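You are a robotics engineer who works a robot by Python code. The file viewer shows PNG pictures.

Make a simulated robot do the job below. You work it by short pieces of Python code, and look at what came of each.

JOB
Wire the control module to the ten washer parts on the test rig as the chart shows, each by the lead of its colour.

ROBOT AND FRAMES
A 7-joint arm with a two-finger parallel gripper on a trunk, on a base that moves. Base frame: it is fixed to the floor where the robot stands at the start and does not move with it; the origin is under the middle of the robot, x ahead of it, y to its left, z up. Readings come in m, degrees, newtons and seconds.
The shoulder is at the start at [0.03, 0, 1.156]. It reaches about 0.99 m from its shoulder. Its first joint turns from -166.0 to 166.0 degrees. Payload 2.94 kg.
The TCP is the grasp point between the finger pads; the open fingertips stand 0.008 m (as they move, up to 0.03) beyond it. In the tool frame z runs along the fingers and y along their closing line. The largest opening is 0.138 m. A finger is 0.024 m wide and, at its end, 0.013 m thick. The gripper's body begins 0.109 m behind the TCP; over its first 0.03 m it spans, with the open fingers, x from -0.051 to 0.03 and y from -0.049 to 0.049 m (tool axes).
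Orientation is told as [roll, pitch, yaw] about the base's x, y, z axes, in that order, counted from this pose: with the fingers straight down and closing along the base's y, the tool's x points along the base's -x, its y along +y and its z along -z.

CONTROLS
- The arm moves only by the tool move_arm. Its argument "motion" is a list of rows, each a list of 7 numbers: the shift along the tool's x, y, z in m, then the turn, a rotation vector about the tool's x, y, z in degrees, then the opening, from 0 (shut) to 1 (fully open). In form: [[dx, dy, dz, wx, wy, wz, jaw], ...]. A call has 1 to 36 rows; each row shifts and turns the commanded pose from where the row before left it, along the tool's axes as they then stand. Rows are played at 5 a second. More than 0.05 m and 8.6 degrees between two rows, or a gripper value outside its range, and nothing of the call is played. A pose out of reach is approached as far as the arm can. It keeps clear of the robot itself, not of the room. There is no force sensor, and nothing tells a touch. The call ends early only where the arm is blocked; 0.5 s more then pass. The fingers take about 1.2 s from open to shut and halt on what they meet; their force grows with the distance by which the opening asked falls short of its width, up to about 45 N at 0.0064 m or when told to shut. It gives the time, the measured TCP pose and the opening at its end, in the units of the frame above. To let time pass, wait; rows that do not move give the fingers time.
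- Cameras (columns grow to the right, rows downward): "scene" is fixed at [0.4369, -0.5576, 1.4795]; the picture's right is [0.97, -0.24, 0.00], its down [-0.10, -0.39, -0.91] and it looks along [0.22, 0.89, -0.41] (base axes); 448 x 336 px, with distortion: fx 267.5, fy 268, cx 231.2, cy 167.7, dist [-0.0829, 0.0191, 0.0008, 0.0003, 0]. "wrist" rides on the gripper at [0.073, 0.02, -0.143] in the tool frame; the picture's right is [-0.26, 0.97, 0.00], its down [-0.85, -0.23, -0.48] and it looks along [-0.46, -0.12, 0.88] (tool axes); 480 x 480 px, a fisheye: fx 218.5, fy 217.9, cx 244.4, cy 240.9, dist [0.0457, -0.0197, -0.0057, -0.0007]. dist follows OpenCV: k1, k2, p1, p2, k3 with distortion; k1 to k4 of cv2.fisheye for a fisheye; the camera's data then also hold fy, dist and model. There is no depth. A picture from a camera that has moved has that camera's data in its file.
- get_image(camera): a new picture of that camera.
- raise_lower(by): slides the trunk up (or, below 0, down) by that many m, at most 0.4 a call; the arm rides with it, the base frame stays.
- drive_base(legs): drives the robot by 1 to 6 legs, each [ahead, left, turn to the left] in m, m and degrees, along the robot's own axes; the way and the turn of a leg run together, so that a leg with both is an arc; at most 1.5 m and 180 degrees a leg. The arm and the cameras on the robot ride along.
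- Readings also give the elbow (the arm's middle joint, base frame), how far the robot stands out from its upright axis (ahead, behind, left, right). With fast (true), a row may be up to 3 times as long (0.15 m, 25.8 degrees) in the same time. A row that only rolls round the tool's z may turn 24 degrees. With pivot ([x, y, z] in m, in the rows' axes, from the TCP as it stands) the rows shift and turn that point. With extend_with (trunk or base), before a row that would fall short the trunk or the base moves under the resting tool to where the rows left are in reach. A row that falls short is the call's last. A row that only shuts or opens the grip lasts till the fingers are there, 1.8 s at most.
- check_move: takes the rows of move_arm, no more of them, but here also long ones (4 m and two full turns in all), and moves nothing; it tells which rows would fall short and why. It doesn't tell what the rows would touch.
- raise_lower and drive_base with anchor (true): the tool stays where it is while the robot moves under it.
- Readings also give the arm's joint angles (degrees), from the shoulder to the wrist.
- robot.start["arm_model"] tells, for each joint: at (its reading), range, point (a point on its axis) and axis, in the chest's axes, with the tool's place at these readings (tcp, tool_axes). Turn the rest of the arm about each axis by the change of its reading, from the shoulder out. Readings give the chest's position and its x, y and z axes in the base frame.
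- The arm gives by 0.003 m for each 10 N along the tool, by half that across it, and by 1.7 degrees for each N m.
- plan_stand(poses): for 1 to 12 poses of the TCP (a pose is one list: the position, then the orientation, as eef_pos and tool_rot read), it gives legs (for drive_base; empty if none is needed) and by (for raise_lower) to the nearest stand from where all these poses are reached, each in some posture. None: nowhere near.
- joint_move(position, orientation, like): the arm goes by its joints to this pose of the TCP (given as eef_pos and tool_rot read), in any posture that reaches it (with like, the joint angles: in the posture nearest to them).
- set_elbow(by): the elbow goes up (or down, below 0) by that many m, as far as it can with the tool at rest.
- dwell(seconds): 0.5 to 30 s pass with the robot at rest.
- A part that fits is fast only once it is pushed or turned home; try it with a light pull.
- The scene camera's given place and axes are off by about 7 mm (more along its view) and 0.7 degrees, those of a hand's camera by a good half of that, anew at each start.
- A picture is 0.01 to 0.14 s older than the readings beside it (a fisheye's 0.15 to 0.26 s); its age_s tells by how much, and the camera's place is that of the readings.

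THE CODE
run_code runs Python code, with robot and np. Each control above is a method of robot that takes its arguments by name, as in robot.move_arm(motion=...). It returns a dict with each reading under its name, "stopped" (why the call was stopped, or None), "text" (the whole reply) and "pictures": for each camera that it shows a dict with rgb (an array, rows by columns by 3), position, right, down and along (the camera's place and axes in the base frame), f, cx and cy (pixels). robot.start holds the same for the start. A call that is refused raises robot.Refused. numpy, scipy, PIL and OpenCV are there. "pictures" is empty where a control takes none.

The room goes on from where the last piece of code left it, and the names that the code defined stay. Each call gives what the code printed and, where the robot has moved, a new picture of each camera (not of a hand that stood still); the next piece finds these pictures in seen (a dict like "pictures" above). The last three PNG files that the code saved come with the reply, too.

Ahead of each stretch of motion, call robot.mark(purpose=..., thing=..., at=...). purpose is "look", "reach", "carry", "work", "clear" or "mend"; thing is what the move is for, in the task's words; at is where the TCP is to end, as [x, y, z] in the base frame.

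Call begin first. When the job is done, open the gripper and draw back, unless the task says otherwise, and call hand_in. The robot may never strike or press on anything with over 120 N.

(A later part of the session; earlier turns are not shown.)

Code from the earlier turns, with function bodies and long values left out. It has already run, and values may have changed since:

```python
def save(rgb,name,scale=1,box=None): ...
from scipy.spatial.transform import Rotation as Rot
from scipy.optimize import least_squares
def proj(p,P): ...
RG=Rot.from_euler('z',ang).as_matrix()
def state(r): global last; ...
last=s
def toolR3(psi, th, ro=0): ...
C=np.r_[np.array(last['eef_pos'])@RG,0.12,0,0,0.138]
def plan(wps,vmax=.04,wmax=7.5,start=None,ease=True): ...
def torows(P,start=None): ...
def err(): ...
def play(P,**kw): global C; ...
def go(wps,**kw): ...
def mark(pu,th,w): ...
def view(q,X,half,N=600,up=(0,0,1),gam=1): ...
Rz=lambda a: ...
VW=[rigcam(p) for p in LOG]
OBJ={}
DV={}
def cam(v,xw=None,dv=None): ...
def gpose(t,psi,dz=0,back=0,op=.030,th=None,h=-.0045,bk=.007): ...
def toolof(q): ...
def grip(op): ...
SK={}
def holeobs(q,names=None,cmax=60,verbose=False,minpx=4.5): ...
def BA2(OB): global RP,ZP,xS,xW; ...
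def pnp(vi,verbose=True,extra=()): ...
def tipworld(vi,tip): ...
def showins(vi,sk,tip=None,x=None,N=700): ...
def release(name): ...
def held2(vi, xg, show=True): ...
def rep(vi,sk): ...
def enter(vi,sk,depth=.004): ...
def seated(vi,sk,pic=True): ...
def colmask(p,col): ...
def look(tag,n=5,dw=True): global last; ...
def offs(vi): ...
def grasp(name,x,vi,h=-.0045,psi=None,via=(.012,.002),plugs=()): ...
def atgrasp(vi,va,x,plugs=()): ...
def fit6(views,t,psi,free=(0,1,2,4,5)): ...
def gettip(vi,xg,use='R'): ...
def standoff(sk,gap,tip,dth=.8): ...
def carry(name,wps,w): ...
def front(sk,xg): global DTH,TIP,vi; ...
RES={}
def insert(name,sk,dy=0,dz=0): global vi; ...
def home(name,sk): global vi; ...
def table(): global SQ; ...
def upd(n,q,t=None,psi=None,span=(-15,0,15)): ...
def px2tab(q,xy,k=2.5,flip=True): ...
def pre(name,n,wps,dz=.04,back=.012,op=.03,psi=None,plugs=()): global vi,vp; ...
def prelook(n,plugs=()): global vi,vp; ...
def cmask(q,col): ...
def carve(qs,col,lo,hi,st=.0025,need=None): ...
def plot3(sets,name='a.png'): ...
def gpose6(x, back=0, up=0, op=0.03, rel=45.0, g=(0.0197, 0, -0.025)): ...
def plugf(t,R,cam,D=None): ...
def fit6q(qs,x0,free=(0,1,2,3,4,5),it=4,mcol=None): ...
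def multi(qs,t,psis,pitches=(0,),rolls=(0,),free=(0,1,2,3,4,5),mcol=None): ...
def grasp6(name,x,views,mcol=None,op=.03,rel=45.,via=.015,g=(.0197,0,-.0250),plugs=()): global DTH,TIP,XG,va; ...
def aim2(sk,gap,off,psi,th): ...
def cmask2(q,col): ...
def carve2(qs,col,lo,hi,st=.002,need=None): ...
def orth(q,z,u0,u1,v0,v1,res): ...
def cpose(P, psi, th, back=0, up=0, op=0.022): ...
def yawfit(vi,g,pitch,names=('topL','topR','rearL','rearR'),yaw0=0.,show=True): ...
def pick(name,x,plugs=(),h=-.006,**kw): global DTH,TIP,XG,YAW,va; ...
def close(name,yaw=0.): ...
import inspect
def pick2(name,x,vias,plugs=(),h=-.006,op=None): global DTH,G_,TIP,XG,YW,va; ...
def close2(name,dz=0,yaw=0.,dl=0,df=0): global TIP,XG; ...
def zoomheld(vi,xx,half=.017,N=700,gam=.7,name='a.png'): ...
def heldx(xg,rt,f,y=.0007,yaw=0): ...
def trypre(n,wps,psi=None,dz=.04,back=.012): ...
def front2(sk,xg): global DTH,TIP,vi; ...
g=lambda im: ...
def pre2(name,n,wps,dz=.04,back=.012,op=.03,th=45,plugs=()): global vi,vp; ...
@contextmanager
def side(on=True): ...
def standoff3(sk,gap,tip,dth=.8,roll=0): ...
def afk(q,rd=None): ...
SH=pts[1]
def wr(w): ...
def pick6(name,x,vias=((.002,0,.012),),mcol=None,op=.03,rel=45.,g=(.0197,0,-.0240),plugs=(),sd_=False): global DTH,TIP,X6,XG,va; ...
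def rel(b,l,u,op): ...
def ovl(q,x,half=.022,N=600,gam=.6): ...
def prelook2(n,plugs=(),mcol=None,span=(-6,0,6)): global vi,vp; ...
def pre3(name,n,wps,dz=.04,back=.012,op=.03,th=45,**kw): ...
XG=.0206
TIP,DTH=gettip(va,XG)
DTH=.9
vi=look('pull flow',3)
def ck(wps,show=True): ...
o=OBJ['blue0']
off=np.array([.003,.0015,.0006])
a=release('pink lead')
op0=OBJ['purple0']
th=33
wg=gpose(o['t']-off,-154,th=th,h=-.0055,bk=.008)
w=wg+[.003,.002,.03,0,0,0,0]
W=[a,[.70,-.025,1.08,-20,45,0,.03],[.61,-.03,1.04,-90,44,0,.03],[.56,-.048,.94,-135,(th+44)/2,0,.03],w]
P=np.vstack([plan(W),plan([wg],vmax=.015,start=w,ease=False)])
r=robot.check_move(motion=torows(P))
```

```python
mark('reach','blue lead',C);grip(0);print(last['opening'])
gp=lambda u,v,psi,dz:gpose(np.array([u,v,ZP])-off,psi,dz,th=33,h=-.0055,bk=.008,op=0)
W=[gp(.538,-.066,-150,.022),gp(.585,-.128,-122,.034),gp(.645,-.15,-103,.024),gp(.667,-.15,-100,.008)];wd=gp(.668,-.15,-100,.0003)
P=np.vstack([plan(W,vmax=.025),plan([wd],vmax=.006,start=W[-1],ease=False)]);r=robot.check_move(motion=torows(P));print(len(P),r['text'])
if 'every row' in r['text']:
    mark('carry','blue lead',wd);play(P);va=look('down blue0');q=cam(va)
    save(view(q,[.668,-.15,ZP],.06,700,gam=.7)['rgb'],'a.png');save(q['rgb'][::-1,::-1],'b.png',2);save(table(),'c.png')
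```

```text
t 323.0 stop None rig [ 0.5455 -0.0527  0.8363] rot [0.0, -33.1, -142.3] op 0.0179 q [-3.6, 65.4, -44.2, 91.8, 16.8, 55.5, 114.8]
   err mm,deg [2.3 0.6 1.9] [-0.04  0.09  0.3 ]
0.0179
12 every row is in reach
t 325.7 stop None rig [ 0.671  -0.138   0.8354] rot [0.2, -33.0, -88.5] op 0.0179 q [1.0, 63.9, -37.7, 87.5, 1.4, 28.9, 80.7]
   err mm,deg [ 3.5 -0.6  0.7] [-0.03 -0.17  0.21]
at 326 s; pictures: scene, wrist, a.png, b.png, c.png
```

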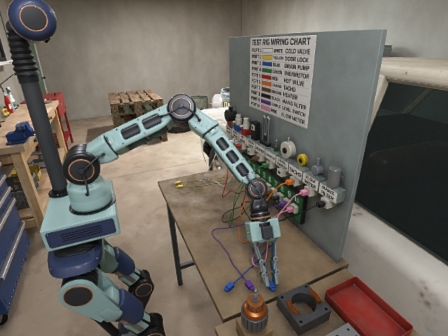

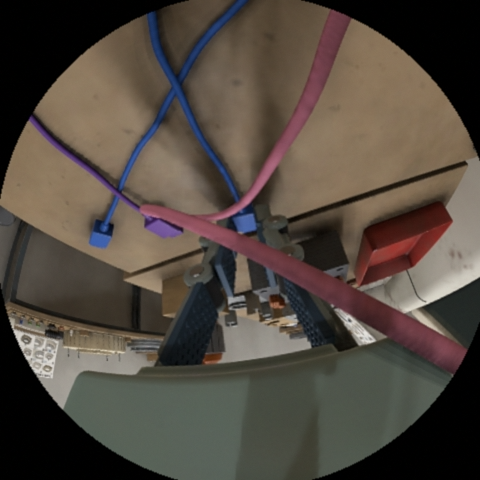

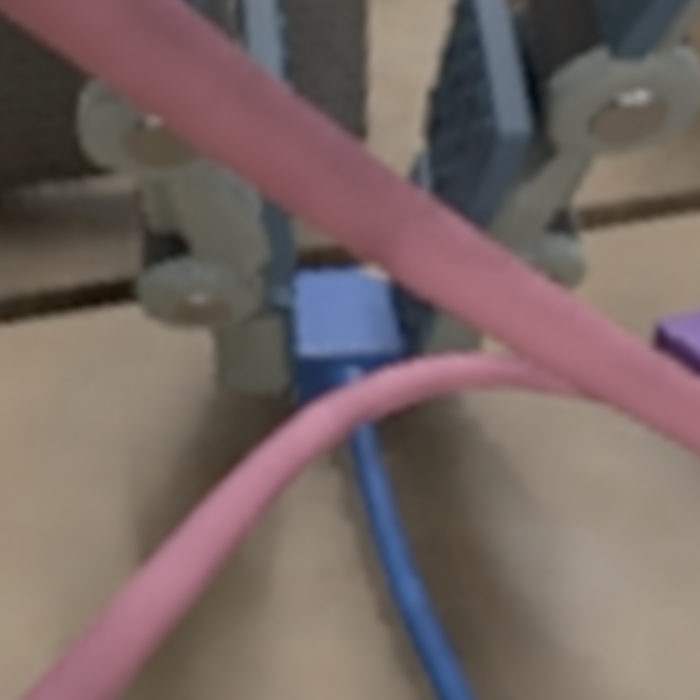

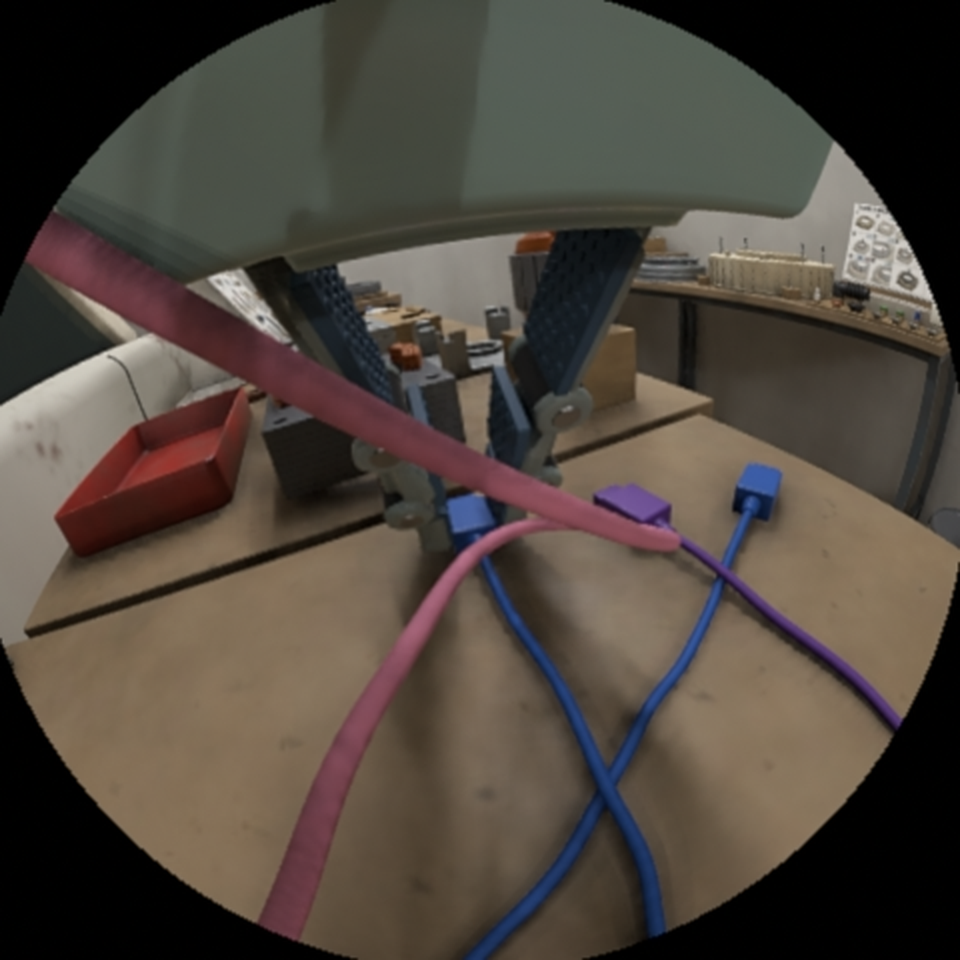

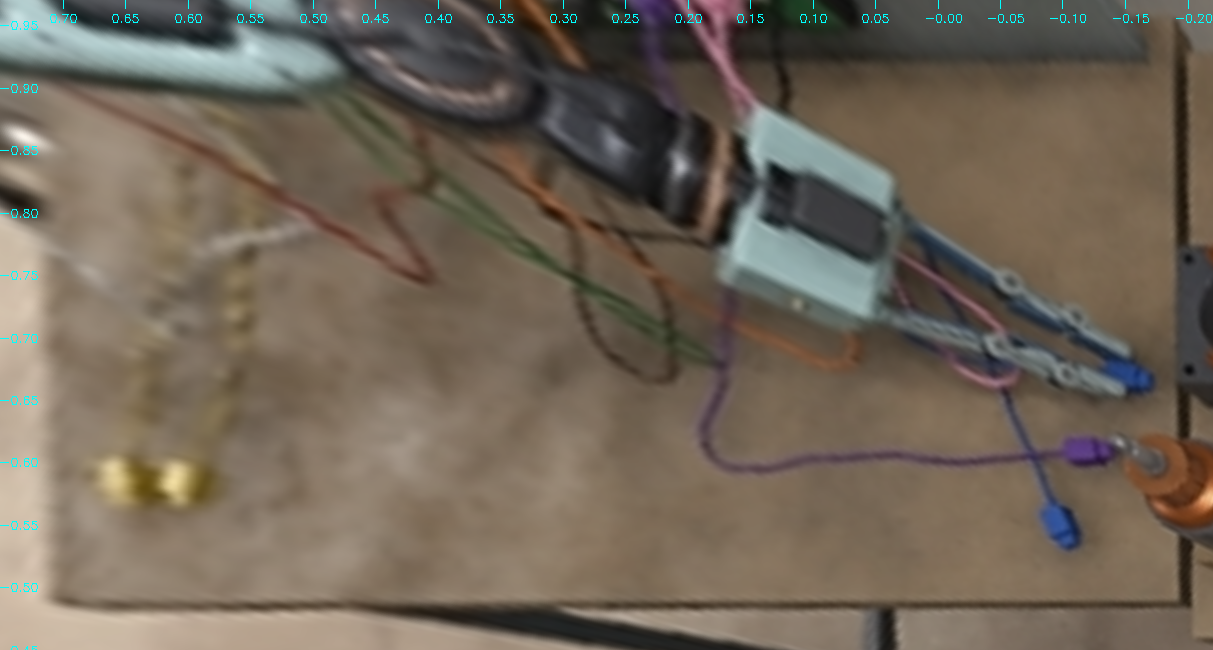

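```python
w=C.copy();w[6]=.03;mark('clear','blue lead',w+[0,0,.03,0,0,0,0]);play([w,w])
o=OBJ['purple0'];o.update(t=np.array([.6086,-.1175,ZP]),psi=-86.6)
wp=gpose(o['t']-off,-86.6,.032,.006,th=42.5)+[-.006,0,0,0,0,0,0]
W=[w+[-.002,.002,.026,0,0,0,0],np.array([.615,-.132,.872,-92,38,0,.03]),wp]
mark('reach','purple lead',wp);go(W,vmax=.025)
xa,xb=prelook2('purple0',['blue1'],mcol=['pink'],span=(0,));save(table(),'c.png')
```

```text
t 326.9 stop None rig [ 0.6709 -0.1376  0.8344] rot [0.1, -33.1, -88.5] op 0.03 q [0.9, 64.1, -37.7, 87.5, 1.4, 28.8, 80.8]
   err mm,deg [ 3.5 -0.2 -0.3] [-0.11 -0.07  0.15]
t 328.6 stop None rig [ 0.6026 -0.096   0.8655] rot [-0.1, -42.5, -74.9] op 0.03 q [-18.0, 60.5, -49.3, 116.1, -2.8, 4.7, 81.3]
   err mm,deg [ 4.5 -1.4 -0.4] [-0.    0.07  0.23]
loc ['blue1'] [[0.2, -0.2]] off [ 4.36 -0.32 -0.5 ] [0.05 0.14 0.13]
 flat
    [  0.6081  -0.1171   0.8088  -0.2326   2.1121 -85.2338] 23.3
 side
    [  0.6076  -0.1101   0.8107  -4.3      4.9691 -86.4014] 59.2
at 329 s; pictures: scene, wrist, a.png, b.png, c.png
```

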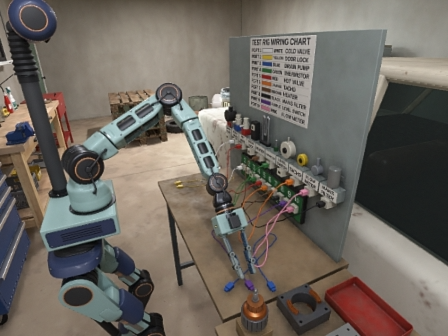

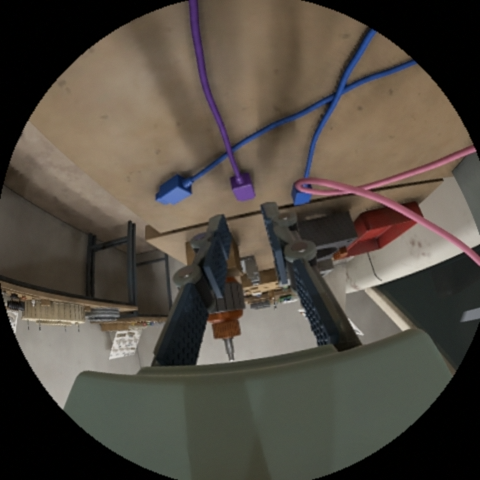

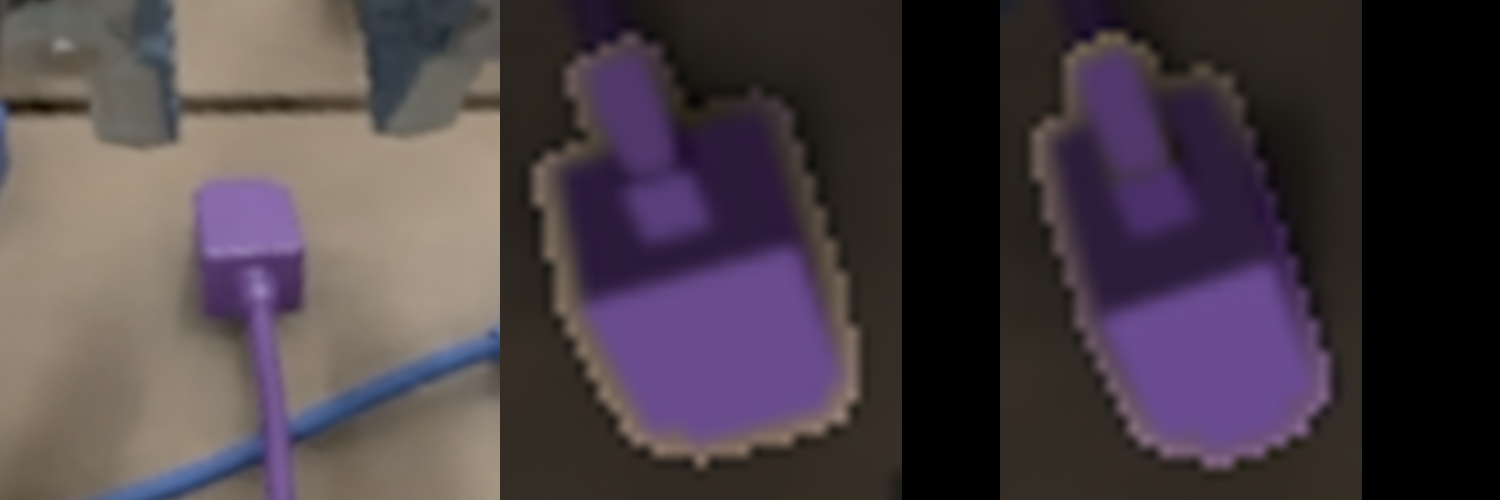

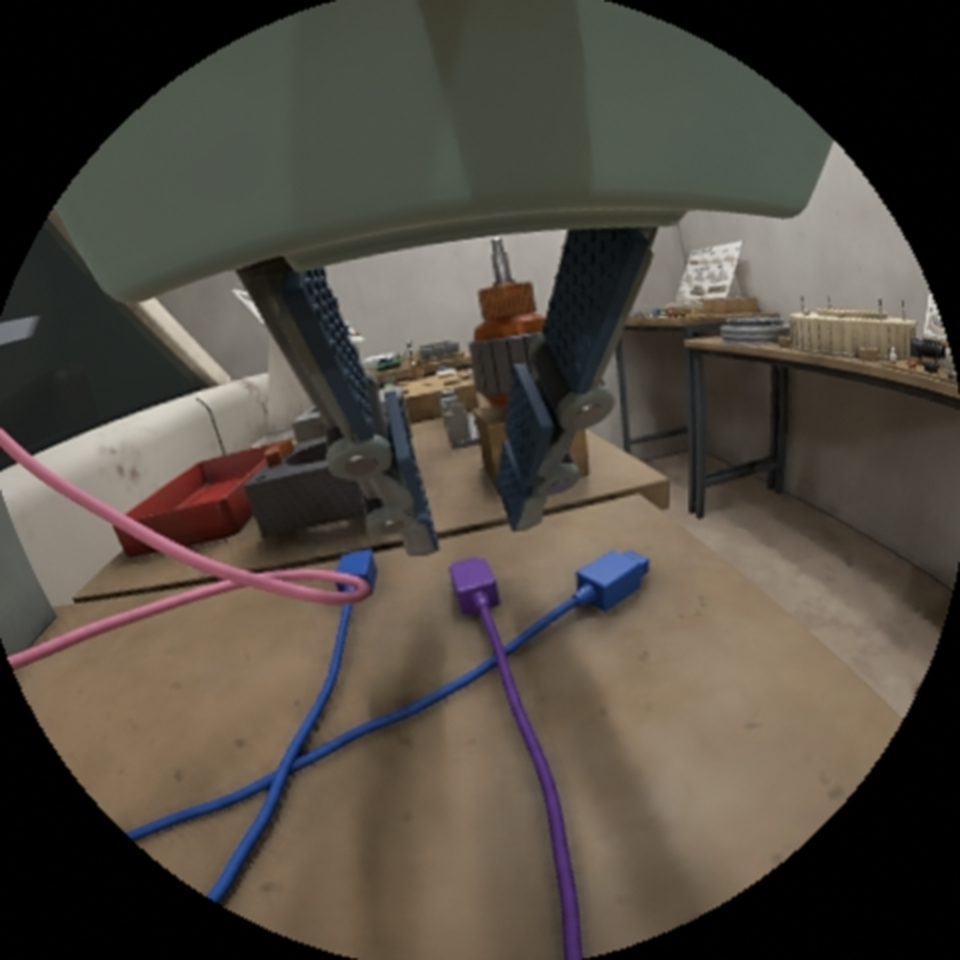

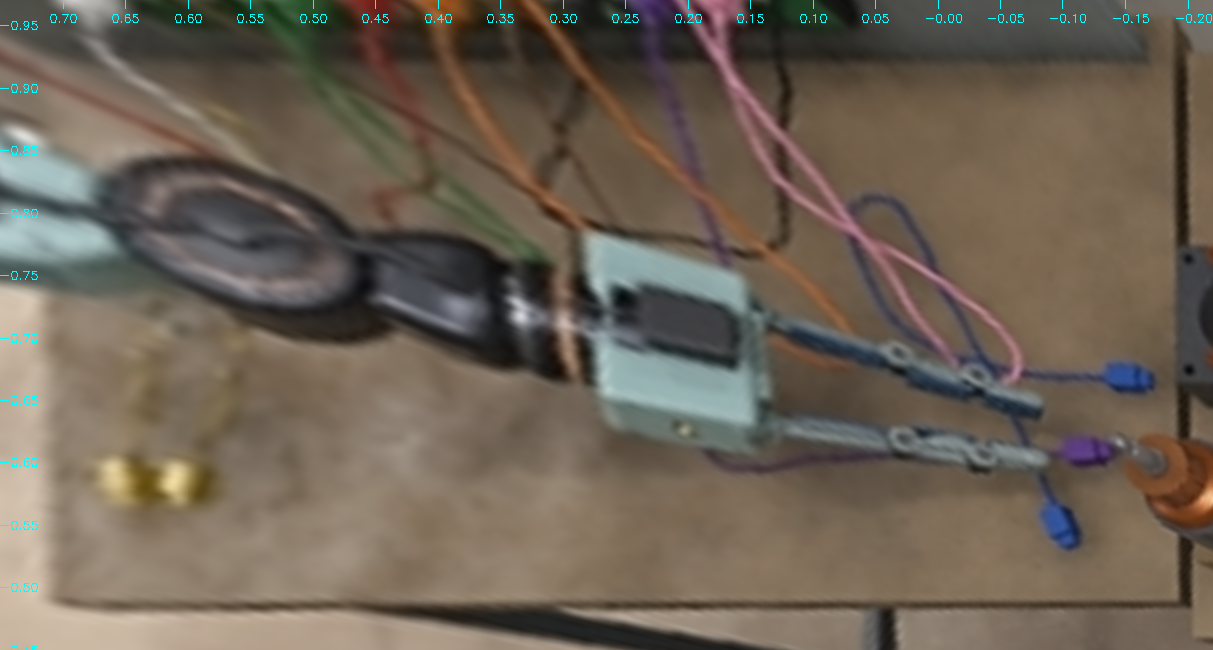

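```python
pick6('purple lead',[.6081,-.1171,.8092,0,2.3,-85.6],vias=((0,-.002,.012),),plugs=['blue1'],mcol=['pink'])
xx=yawfit(va,np.array([XG,.0005,TIP[2]]),DTH)
```

```text
t 330.2 stop None rig [ 0.6067 -0.0986  0.8332] rot [0.1, -42.7, -74.0] op 0.0294 q [-16.7, 65.4, -47.5, 114.3, -1.2, 1.6, 82.2]
   err mm,deg [ 4.4 -0.5  0. ] [ 0.01 -0.07  0.27]
loc ['blue1'] [[0.2, -0.4]] off [ 2.54 -0.23 -0.05] [-0.04  0.03  0.15]
plug [  0.6076  -0.1166   0.8092  -1.1626   1.5992 -85.6028] 28 in jaws [ 19.3   1.3 -23.2] from pre [ 19.9   1.8 -23.2] rpy [-1.1 -0.7 -0.1]
   x by z reading 19.7
   x by size [ 30.5   0.1 -27.9] 19
rearTop 2.05 (snr 23) bottom 3.15 (8) front/nose 2.35 (14) frontR 2.15 (17); nose-front 0.47
   pitch -0.2 tip [ 40.76   0.7  -23.21]
   y 1.78 yaw 0.6 sd 0.7 [('topL', 1.1), ('topL', -1.0), ('topL', -0.7), ('topL', -0.2), ('topR', 0.1), ('topR', 0.1), ('topR', 0.2), ('topR', 0.1), ('rearL', -0.7), ('rearR', -0.3), ('rearR', 0.1), ('rearR', 0.2)]
at 331 s; pictures: scene, wrist, a.png, b.png
```

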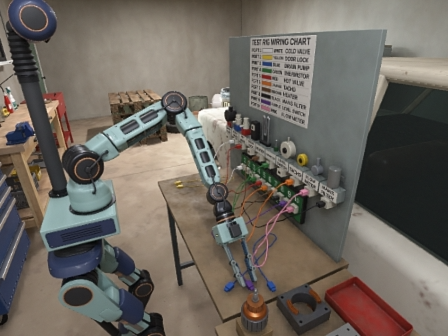

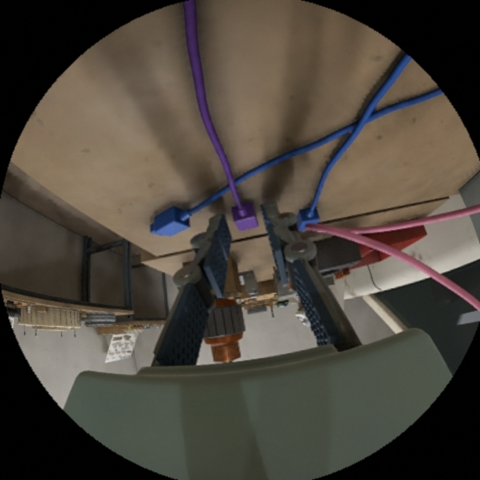

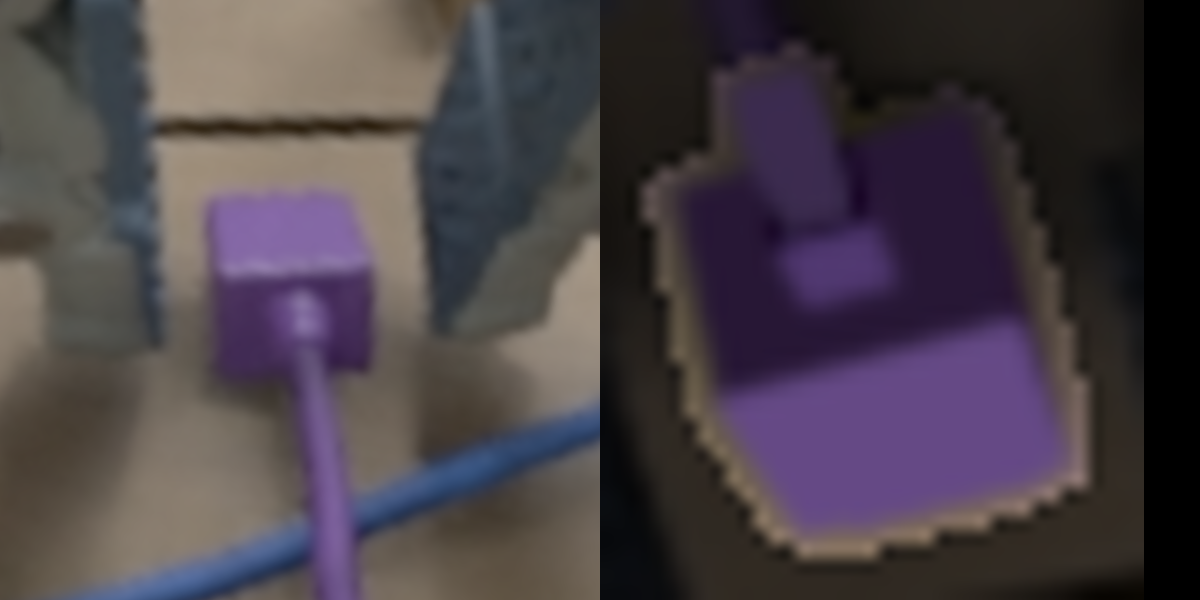

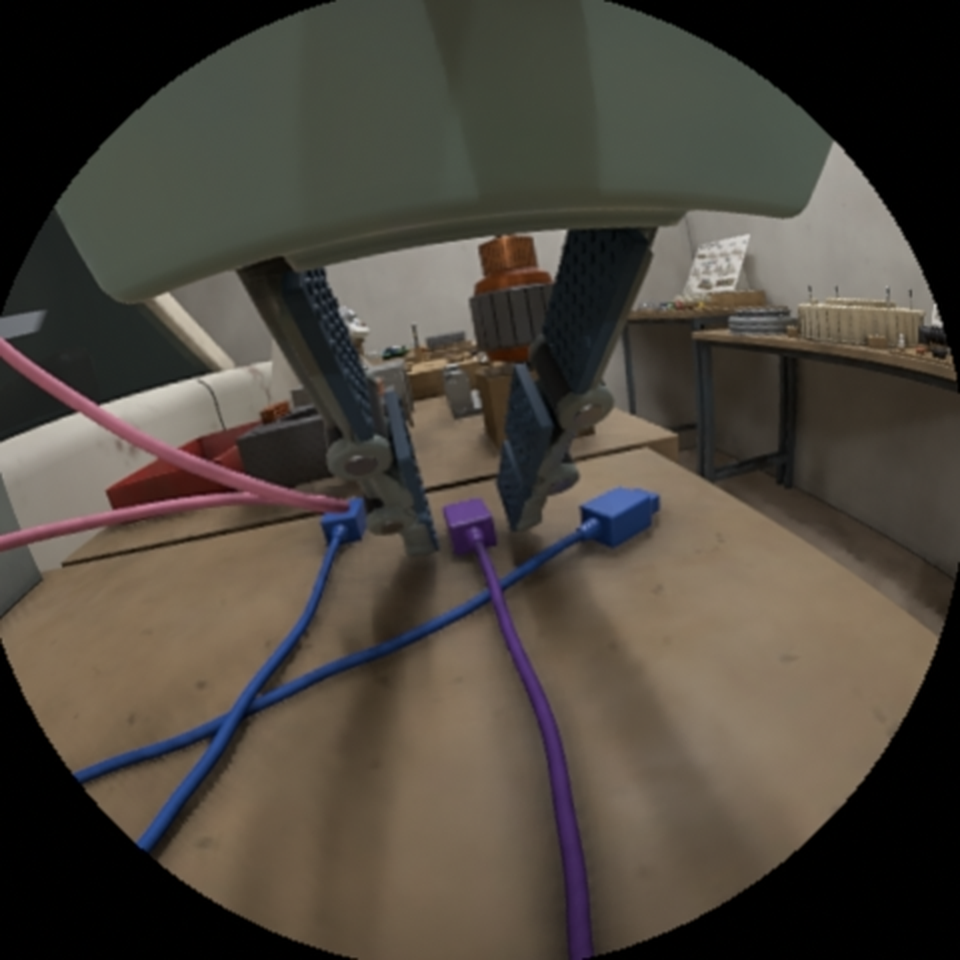

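```python
def home(name,sk):
    global vi
    rd=lambda:(RG.T@last['eef_pos'])[0]
    e=(tipworld(vi,TIP)-SK[sk]);o=rd()-C[0]
    c=C+[(.0093-e[0])+(.0078+o-OFF0+.001),0,0,0,0,0,0];play([C+(c-C)*k for k in(.35,.7,1)])
    vi=look('seat '+sk,3);pnp(vi);e1=rep(vi,sk);o=rd()-C[0]
    if o-OFF0>-.0072:
        c=C+[.003,0,0,0,0,0,0];play([c]);vi=look('seat2 '+sk,3);pnp(vi);e1=rep(vi,sk);o=rd()-C[0]
    u1=rd();w=C+[o-OFF0-.002,0,0,0,0,0,0];mark('work','light pull: '+name,w);go([w],vmax=.006)
    vi=look('pull '+sk,3);pnp(vi);e2=rep(vi,sk);held2(vi,[TIP[0]-.0211,0,-.0254]);RES[sk]=(e1,e2,o)
    save(showins(vi,sk,TIP),'a.png');ok=abs(rd()-u1)<.001
    print('HOLDS' if ok else 'CHECK','pull mm',round((rd()-C[0]-OFF0)*1e3,1));return ok
def front2(sk,xg):
    global TIP,DTH,vi,OFF0
    T0=TIP.copy();D0=DTH;front(sk,xg);OFF0=.5*((RG.T@last['eef_pos'])[0]-C[0]+offs(vi)[0])
    print('   before',(T0*1e3).round(2),round(D0,1),'OFF0',round(OFF0*1e3,1))
    save(VW[vi]['rgb'][::-1,::-1],'b.png',2);save(table(),'c.png')
close2('purple lead',dl=.0007)
w=standoff3('level',.0105,TIP,DTH+1.3)
r=carry('purple lead',[[.598,-.098,.88,-83,43,0,0],[.61,-.04,.99,-58,44,0,0],[.69,.10,1.06,-15,45,0,0],[.77,.145,1.055,0,46,0,0]],w)
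front2('level',XG)
```

```text
t 331.6 stop None rig [ 0.6073 -0.1003  0.8332] rot [0.1, -42.7, -74.0] op 0.0182 q [-16.6, 65.3, -47.4, 114.2, -1.2, 1.7, 82.1]
   err mm,deg [ 4.3 -2.3  0. ] [ 0.01 -0.07  0.27]
opening 0.0182
t 335.6 stop None rig [0.8304 0.1442 1.0488] rot [0.0, -45.7, 11.6] op 0.0182 q [-16.9, 29.8, -37.9, 111.4, -80.3, -24.9, 80.7]
   err mm,deg [ 2.9 -0.  -0.6] [-0.    0.36  0.2 ]
pnp ['door'] rms 0.02 off [1.58 0.   0.15] [0.05 0.15 0.1 ]
rearTop 2.70 (snr 16) bottom 4.00 (6) front/nose 2.25 (21) frontR 2.15 (31); nose-front 0.47
   pitch 1.3 tip [ 40.76   0.7  -23.47]
   TIP [-10.78  -0.91  -0.21]
   before [ 40.76   0.7  -23.21] -0.2 OFF0 2.0
at 336 s; pictures: scene, wrist, a.png, b.png, c.png
```

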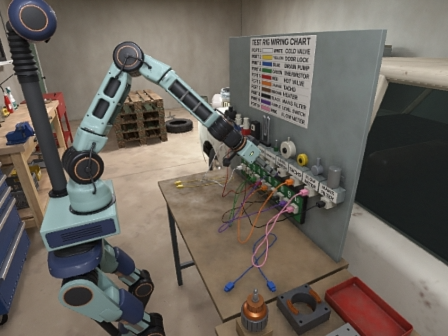

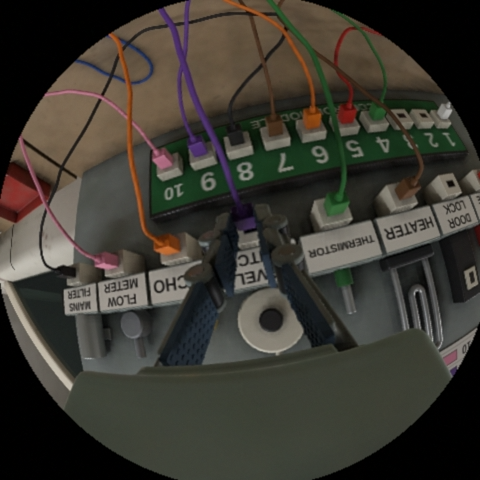

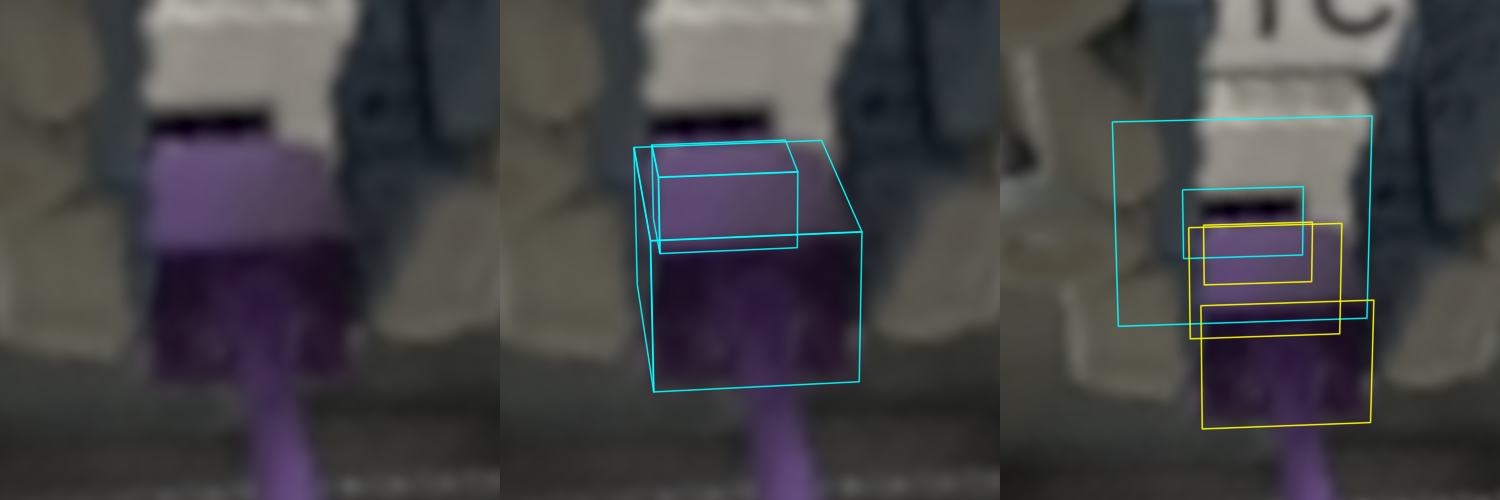

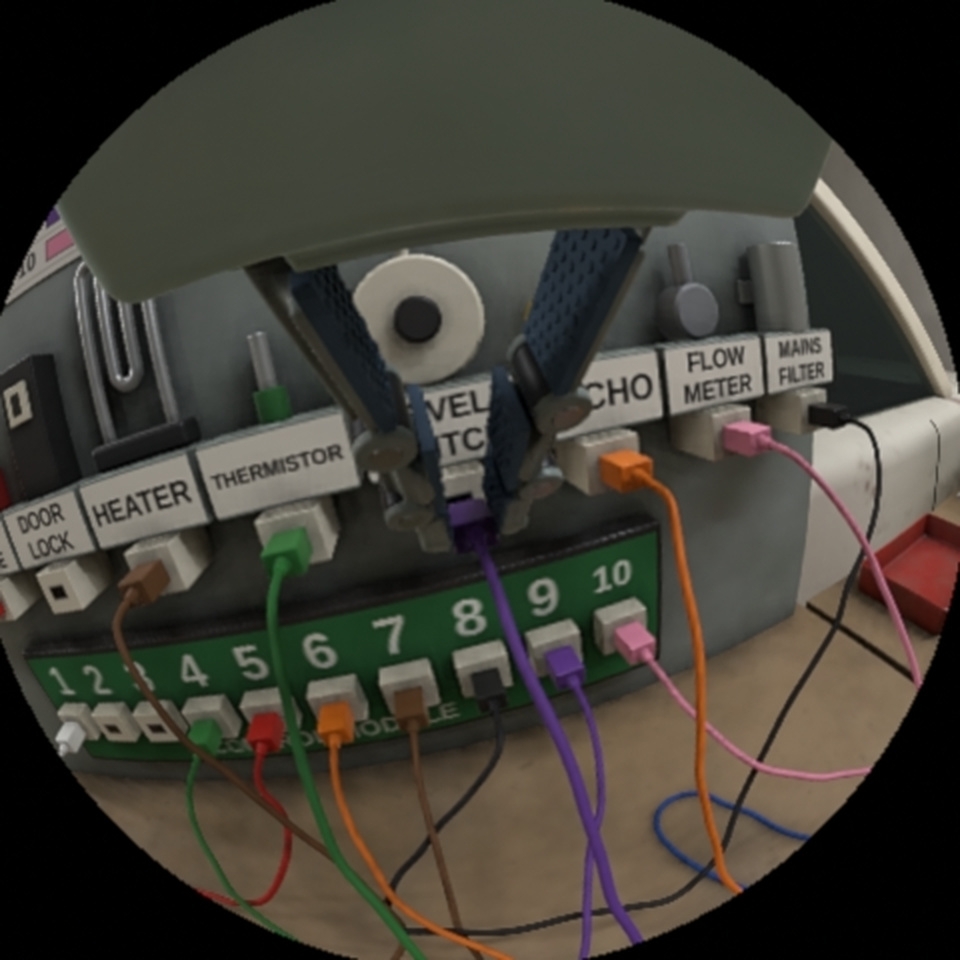

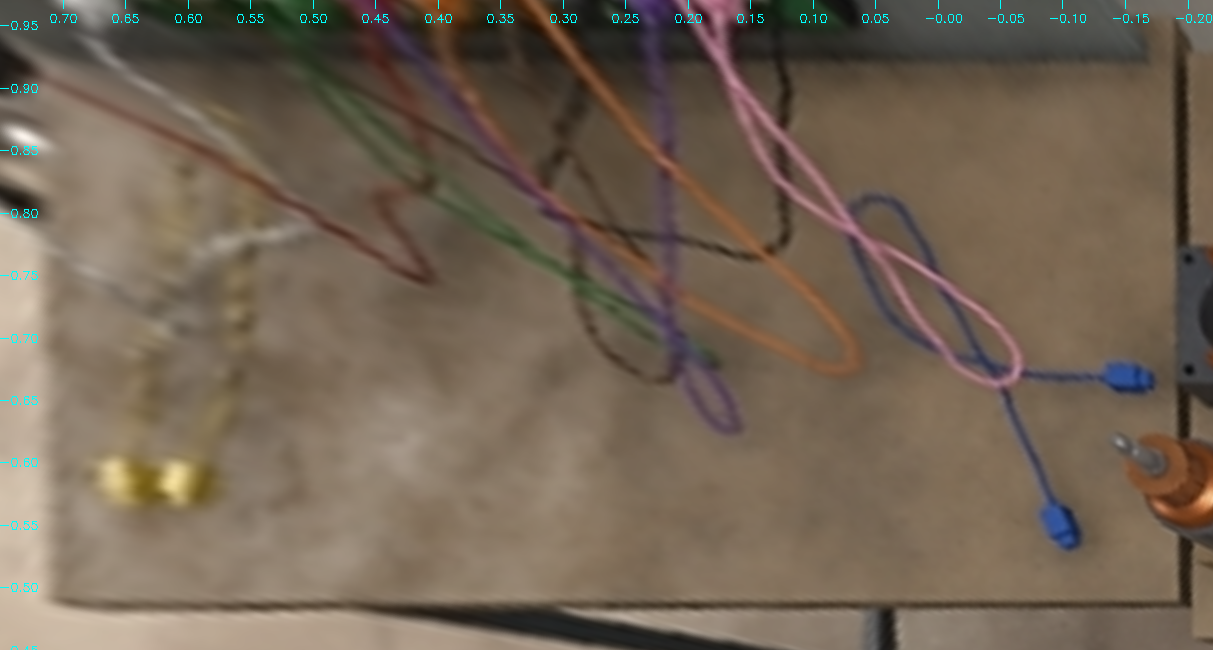

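```python
ok=insert('purple lead','level',dz=-.0004)
```

```text
t 337.5 stop None rig [0.8444 0.1459 1.0497] rot [-0.3, -45.7, 11.9] op 0.0182 q [-16.3, 31.6, -37.2, 108.4, -82.6, -24.6, 84.0]
   err mm,deg [-1.3  0.7  0.7] [-0.21  0.63  0.28]
pnp ['door'] rms 0.01 off [-3.4  -1.39  0.77] [-0.13  0.46  0.26]
   TIP [ 2.39 -1.34 -0.01]
t 339.0 stop None rig [0.8478 0.1456 1.0488] rot [0.1, -45.0, 11.7] op 0.0182 q [-15.9, 32.6, -36.9, 106.6, -86.2, -24.9, 88.2]
   err mm,deg [-10.3   0.4  -0.2] [0.07 1.34 0.37]
pnp ['door'] rms 0.02 off [-10.84  -0.47   1.31] [0.08 1.12 0.22]
   TIP [ 7.18 -0.37  0.06]
t 340.5 stop None rig [0.8469 0.1457 1.0501] rot [0.0, -46.1, 11.7] op 0.0182 q [-16.0, 31.6, -36.7, 108.4, -81.2, -24.6, 82.8]
   err mm,deg [3.1 0.5 1.1] [-0.    0.24  0.3 ]
pnp ['door'] rms 0.01 off [3.27 0.47 0.45] [-0.02  0.07  0.1 ]
   TIP [ 7.34  0.44 -0.05]
rearTop 2.70 (snr 17) bottom 3.25 (13) front/nose 2.35 (13) frontR 2.30 (30); nose-front 0.47
CHECK pull mm 1.0
at 341 s; pictures: scene, wrist, a.png
```

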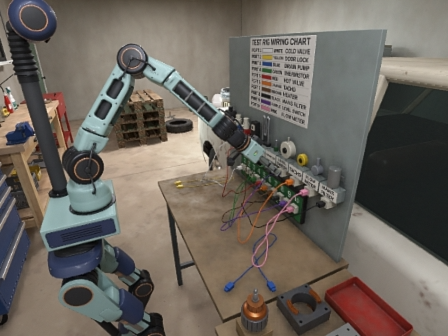

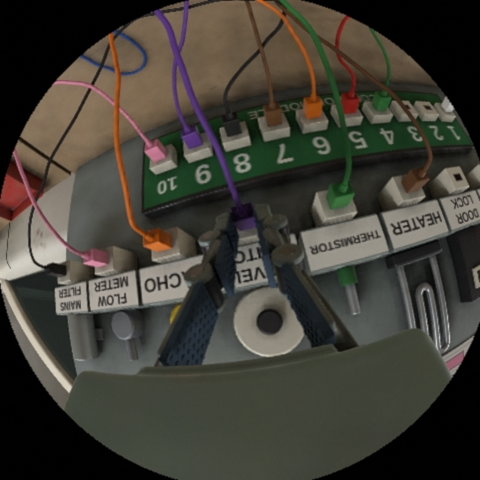

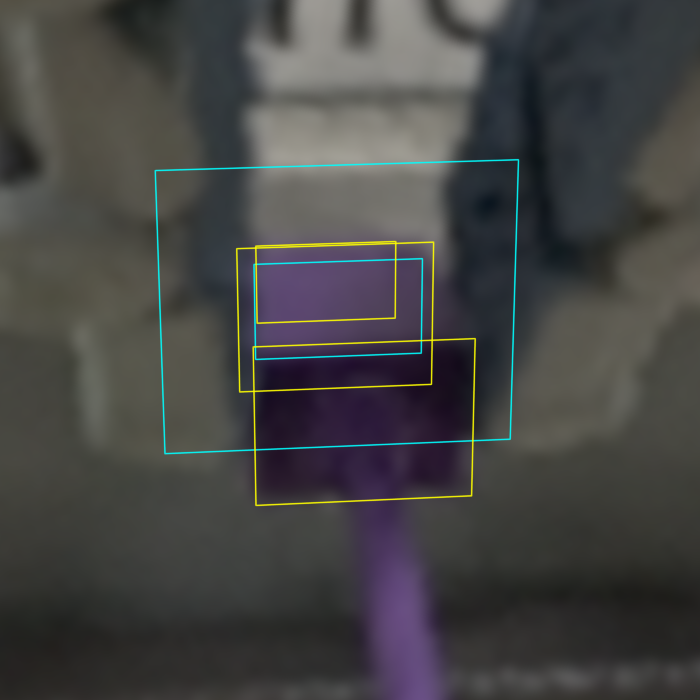

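```python
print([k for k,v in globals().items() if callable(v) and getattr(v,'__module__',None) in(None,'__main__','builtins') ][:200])
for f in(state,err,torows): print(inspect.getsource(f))
for n,ps in(('yellow0',175.5),('yellow1',171)):
    w=gpose(OBJ[n]['t'],ps);print(n,wr(w).round(3),[round(np.linalg.norm(wr(w)-SH-[0,d,0]),3) for d in(0,.1,.15,.2,.25)])
w=gpose([.668,-.15,ZP],-99);print([round(np.linalg.norm(wr(w)-SH-[0,d,0]),3) for d in(0,.1,.15,.2,.25)])
print(last['text'][-420:])
```

```text
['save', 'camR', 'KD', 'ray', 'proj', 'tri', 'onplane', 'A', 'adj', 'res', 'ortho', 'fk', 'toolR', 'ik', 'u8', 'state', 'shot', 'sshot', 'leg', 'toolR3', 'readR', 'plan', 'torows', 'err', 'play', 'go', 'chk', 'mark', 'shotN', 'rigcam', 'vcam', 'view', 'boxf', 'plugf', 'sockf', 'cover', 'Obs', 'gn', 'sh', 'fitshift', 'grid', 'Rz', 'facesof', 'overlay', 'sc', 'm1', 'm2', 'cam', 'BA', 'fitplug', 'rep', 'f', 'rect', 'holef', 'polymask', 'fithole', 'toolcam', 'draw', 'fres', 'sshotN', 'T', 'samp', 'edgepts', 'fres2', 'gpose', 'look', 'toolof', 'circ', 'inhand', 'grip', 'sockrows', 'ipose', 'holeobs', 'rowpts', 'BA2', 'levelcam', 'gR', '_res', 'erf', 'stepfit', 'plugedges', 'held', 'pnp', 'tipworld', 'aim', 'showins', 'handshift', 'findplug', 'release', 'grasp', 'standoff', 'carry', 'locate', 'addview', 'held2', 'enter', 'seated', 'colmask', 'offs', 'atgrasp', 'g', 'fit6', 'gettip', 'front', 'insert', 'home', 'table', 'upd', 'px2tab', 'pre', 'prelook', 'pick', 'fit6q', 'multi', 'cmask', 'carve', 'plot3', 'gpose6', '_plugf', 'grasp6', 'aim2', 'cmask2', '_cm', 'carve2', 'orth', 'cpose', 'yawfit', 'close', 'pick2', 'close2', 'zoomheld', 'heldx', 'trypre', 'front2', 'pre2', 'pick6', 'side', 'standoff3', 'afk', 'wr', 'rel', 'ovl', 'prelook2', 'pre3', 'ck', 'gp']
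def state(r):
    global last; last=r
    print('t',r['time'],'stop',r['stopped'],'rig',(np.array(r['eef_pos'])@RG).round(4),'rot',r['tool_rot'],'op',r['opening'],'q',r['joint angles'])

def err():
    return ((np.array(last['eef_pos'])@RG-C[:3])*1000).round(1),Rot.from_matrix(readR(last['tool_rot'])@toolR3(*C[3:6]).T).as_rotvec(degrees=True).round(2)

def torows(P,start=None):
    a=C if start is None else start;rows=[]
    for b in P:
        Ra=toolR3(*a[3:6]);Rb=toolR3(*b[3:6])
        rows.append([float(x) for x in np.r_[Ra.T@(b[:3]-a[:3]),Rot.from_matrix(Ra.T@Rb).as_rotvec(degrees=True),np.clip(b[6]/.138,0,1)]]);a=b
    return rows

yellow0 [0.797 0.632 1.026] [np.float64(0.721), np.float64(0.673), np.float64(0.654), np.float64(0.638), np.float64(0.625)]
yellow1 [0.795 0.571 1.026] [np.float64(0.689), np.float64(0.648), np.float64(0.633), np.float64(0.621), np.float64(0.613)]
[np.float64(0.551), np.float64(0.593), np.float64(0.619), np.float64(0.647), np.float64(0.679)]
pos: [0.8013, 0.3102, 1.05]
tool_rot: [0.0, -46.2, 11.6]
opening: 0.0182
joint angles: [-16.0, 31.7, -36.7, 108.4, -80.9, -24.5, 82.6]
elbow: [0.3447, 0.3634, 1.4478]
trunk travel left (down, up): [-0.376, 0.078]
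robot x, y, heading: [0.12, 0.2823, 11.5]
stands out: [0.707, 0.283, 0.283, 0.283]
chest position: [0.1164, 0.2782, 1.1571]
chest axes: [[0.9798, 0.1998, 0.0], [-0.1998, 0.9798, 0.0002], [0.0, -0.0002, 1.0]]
at 341 s; pictures: none, as the robot has not moved
```

```python
a=release('purple lead');w=np.array([.70,.175,1.095,15,45,0,.03]);mark('clear','purple lead',w);go([a,w])
def chestT(r): T_=np.eye(4);h=np.radians(r['robot x, y, heading'][2]);T_[:3,:3]=RG.T@Rz(np.degrees(h));T_[:3,3]=RG.T@np.r_[r['robot x, y, heading'][:2],0];return T_
r0=last;e0=err()
mark('reach','yellow lead',C+[0,.18,0,0,0,0,0]);r=robot.drive_base(legs=[[0,.18,0]]);state(r);print(r['text'])
M=chestT(r)@np.linalg.inv(chestT(r0));C[:3]=M[:3,:3]@C[:3]+M[:3,3];C[3]+=np.degrees(np.arctan2(M[1,0],M[0,0]));print(C,e0,err())
SH=afk(last['joint angles'])[2][1];print(SH)
```

```text
t 341.7 stop None rig [0.8478 0.1454 1.0498] rot [0.0, -46.2, 11.6] op 0.0296 q [-16.0, 31.8, -36.7, 108.0, -81.4, -24.5, 83.2]
   err mm,deg [2.  0.2 0.8] [-0.    0.14  0.2 ]
t 343.3 stop None rig [0.7023 0.1759 1.0961] rot [0.0, -45.1, 26.6] op 0.0296 q [-17.0, 7.2, -40.6, 129.3, -99.5, -30.1, 75.1]
   err mm,deg [2.3 0.9 1.1] [ 0.03 -0.1   0.2 ]
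t 345.5 stop None rig [0.703  0.3545 1.0958] rot [0.1, -45.1, 26.3] op 0.0296 q [-17.0, 7.3, -40.6, 129.2, -99.7, -30.2, 75.4]
time: 345.5
eef_pos: [0.6191, 0.4865, 1.0958]
tool_rot: [0.1, -45.1, 26.3]
opening: 0.0296
joint angles: [-17.0, 7.3, -40.6, 129.2, -99.7, -30.2, 75.4]
elbow: [0.1847, 0.4763, 1.5125]
trunk travel left (down, up): [-0.376, 0.078]
robot x, y, heading: [0.0831, 0.4524, 11.5]
stands out: [0.569, 0.283, 0.283, 0.283]
chest position: [0.0805, 0.4532, 1.1552]
chest axes: [[0.9801, 0.1984, 0.0], [-0.1984, 0.9801, 0.0003], [0.0001, -0.0003, 1.0]]
[ 0.6974  0.349   1.095  15.     45.      0.      0.03  ] (array([2.3, 0.9, 1.1]), array([ 0.03, -0.1 ,  0.2 ])) (array([5.6, 5.5, 0.8]), array([ 0.09, -0.08, -0.03]))
[0.1985 0.4284 1.1552]
at 346 s; pictures: scene, wrist
```

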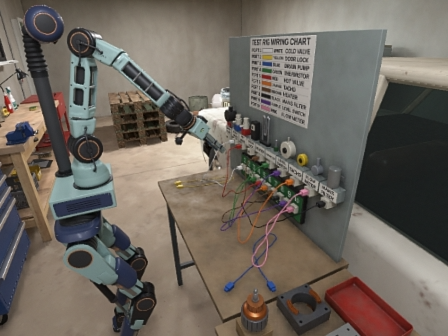

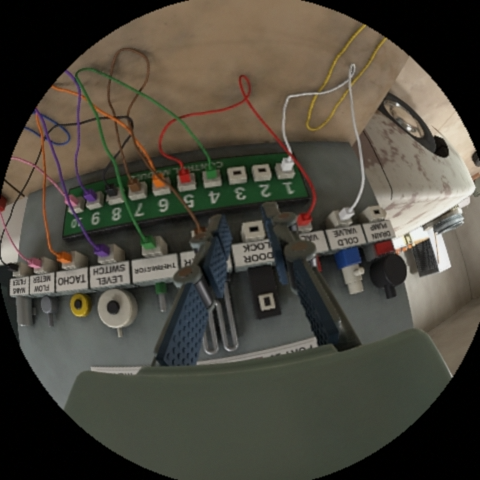

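```python
C[:3]=RG.T@last['eef_pos']-e0[0]/1000;C[3]=15-.2
vi=look('after drive',dw=False);q0=cam(vi)
for it in range(3):
    H=holeobs(cam(vi),cmax=60);X=np.array([SK[n] for n,_ in H]);U=np.array([u for _,u in H])
    o=least_squares(lambda d:np.r_[((proj(cam(vi,dv=d),X)-U)/.12).ravel(),d[:3]/.006,d[3:]/.004],np.zeros(6),x_scale=.001);DV[vi]=o.x
    print([n for n,_ in H],(o.x[:3]*1e3).round(2),np.degrees(o.x[3:]).round(2),(o.fun[:-6]*.12).round(2))
p,R=toolof(cam(vi));print((p-C[:3])*1e3,Rot.from_matrix(R@toolR3(*C[3:6]).T).as_rotvec(degrees=True),err())
pnp(vi)
S=[seated(vi,k) for k in('level','P4','cold','flow')];save(np.vstack([np.hstack(S[:2]),np.hstack(S[2:])]),'a.png');save(q0['rgb'][::-1,::-1],'b.png',2.5)
```

```text
['P2', 'P3', 'drain', 'door'] [-1.05 -1.47 -1.51] [ 0.1  -0.06  0.06] [ 0.    0.04 -0.03 -0.02 -0.    0.    0.03 -0.01]
['P2', 'P3', 'drain', 'door'] [-0.78 -1.22 -1.37] [ 0.09 -0.05  0.06] [-0.01  0.04 -0.02 -0.03 -0.    0.    0.02 -0.01]
['P2', 'P3', 'drain', 'door'] [-1.12 -1.51 -1.42] [ 0.1  -0.06  0.06] [-0.01  0.04 -0.03 -0.02  0.    0.01  0.03 -0.02]
[1.4785 1.9113 1.7374] [ 0.0241 -0.0742  0.1695] (array([2.3, 0.9, 1.1]), array([ 0.09, -0.08,  0.17]))
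pnp ['P2', 'P3', 'drain', 'door'] rms 0.06 off [1.73 1.39 1.91] [ 0.07 -0.01  0.28]
seat level gap mm [2.2] +- [0.4] 54
seat P4 gap mm [1.6] +- [0.3] 24
seat cold gap mm [1.3] +- [0.2] 59
seat flow gap mm [-1.1] +- [0.3] 64
at 346 s; pictures: a.png, b.png
```

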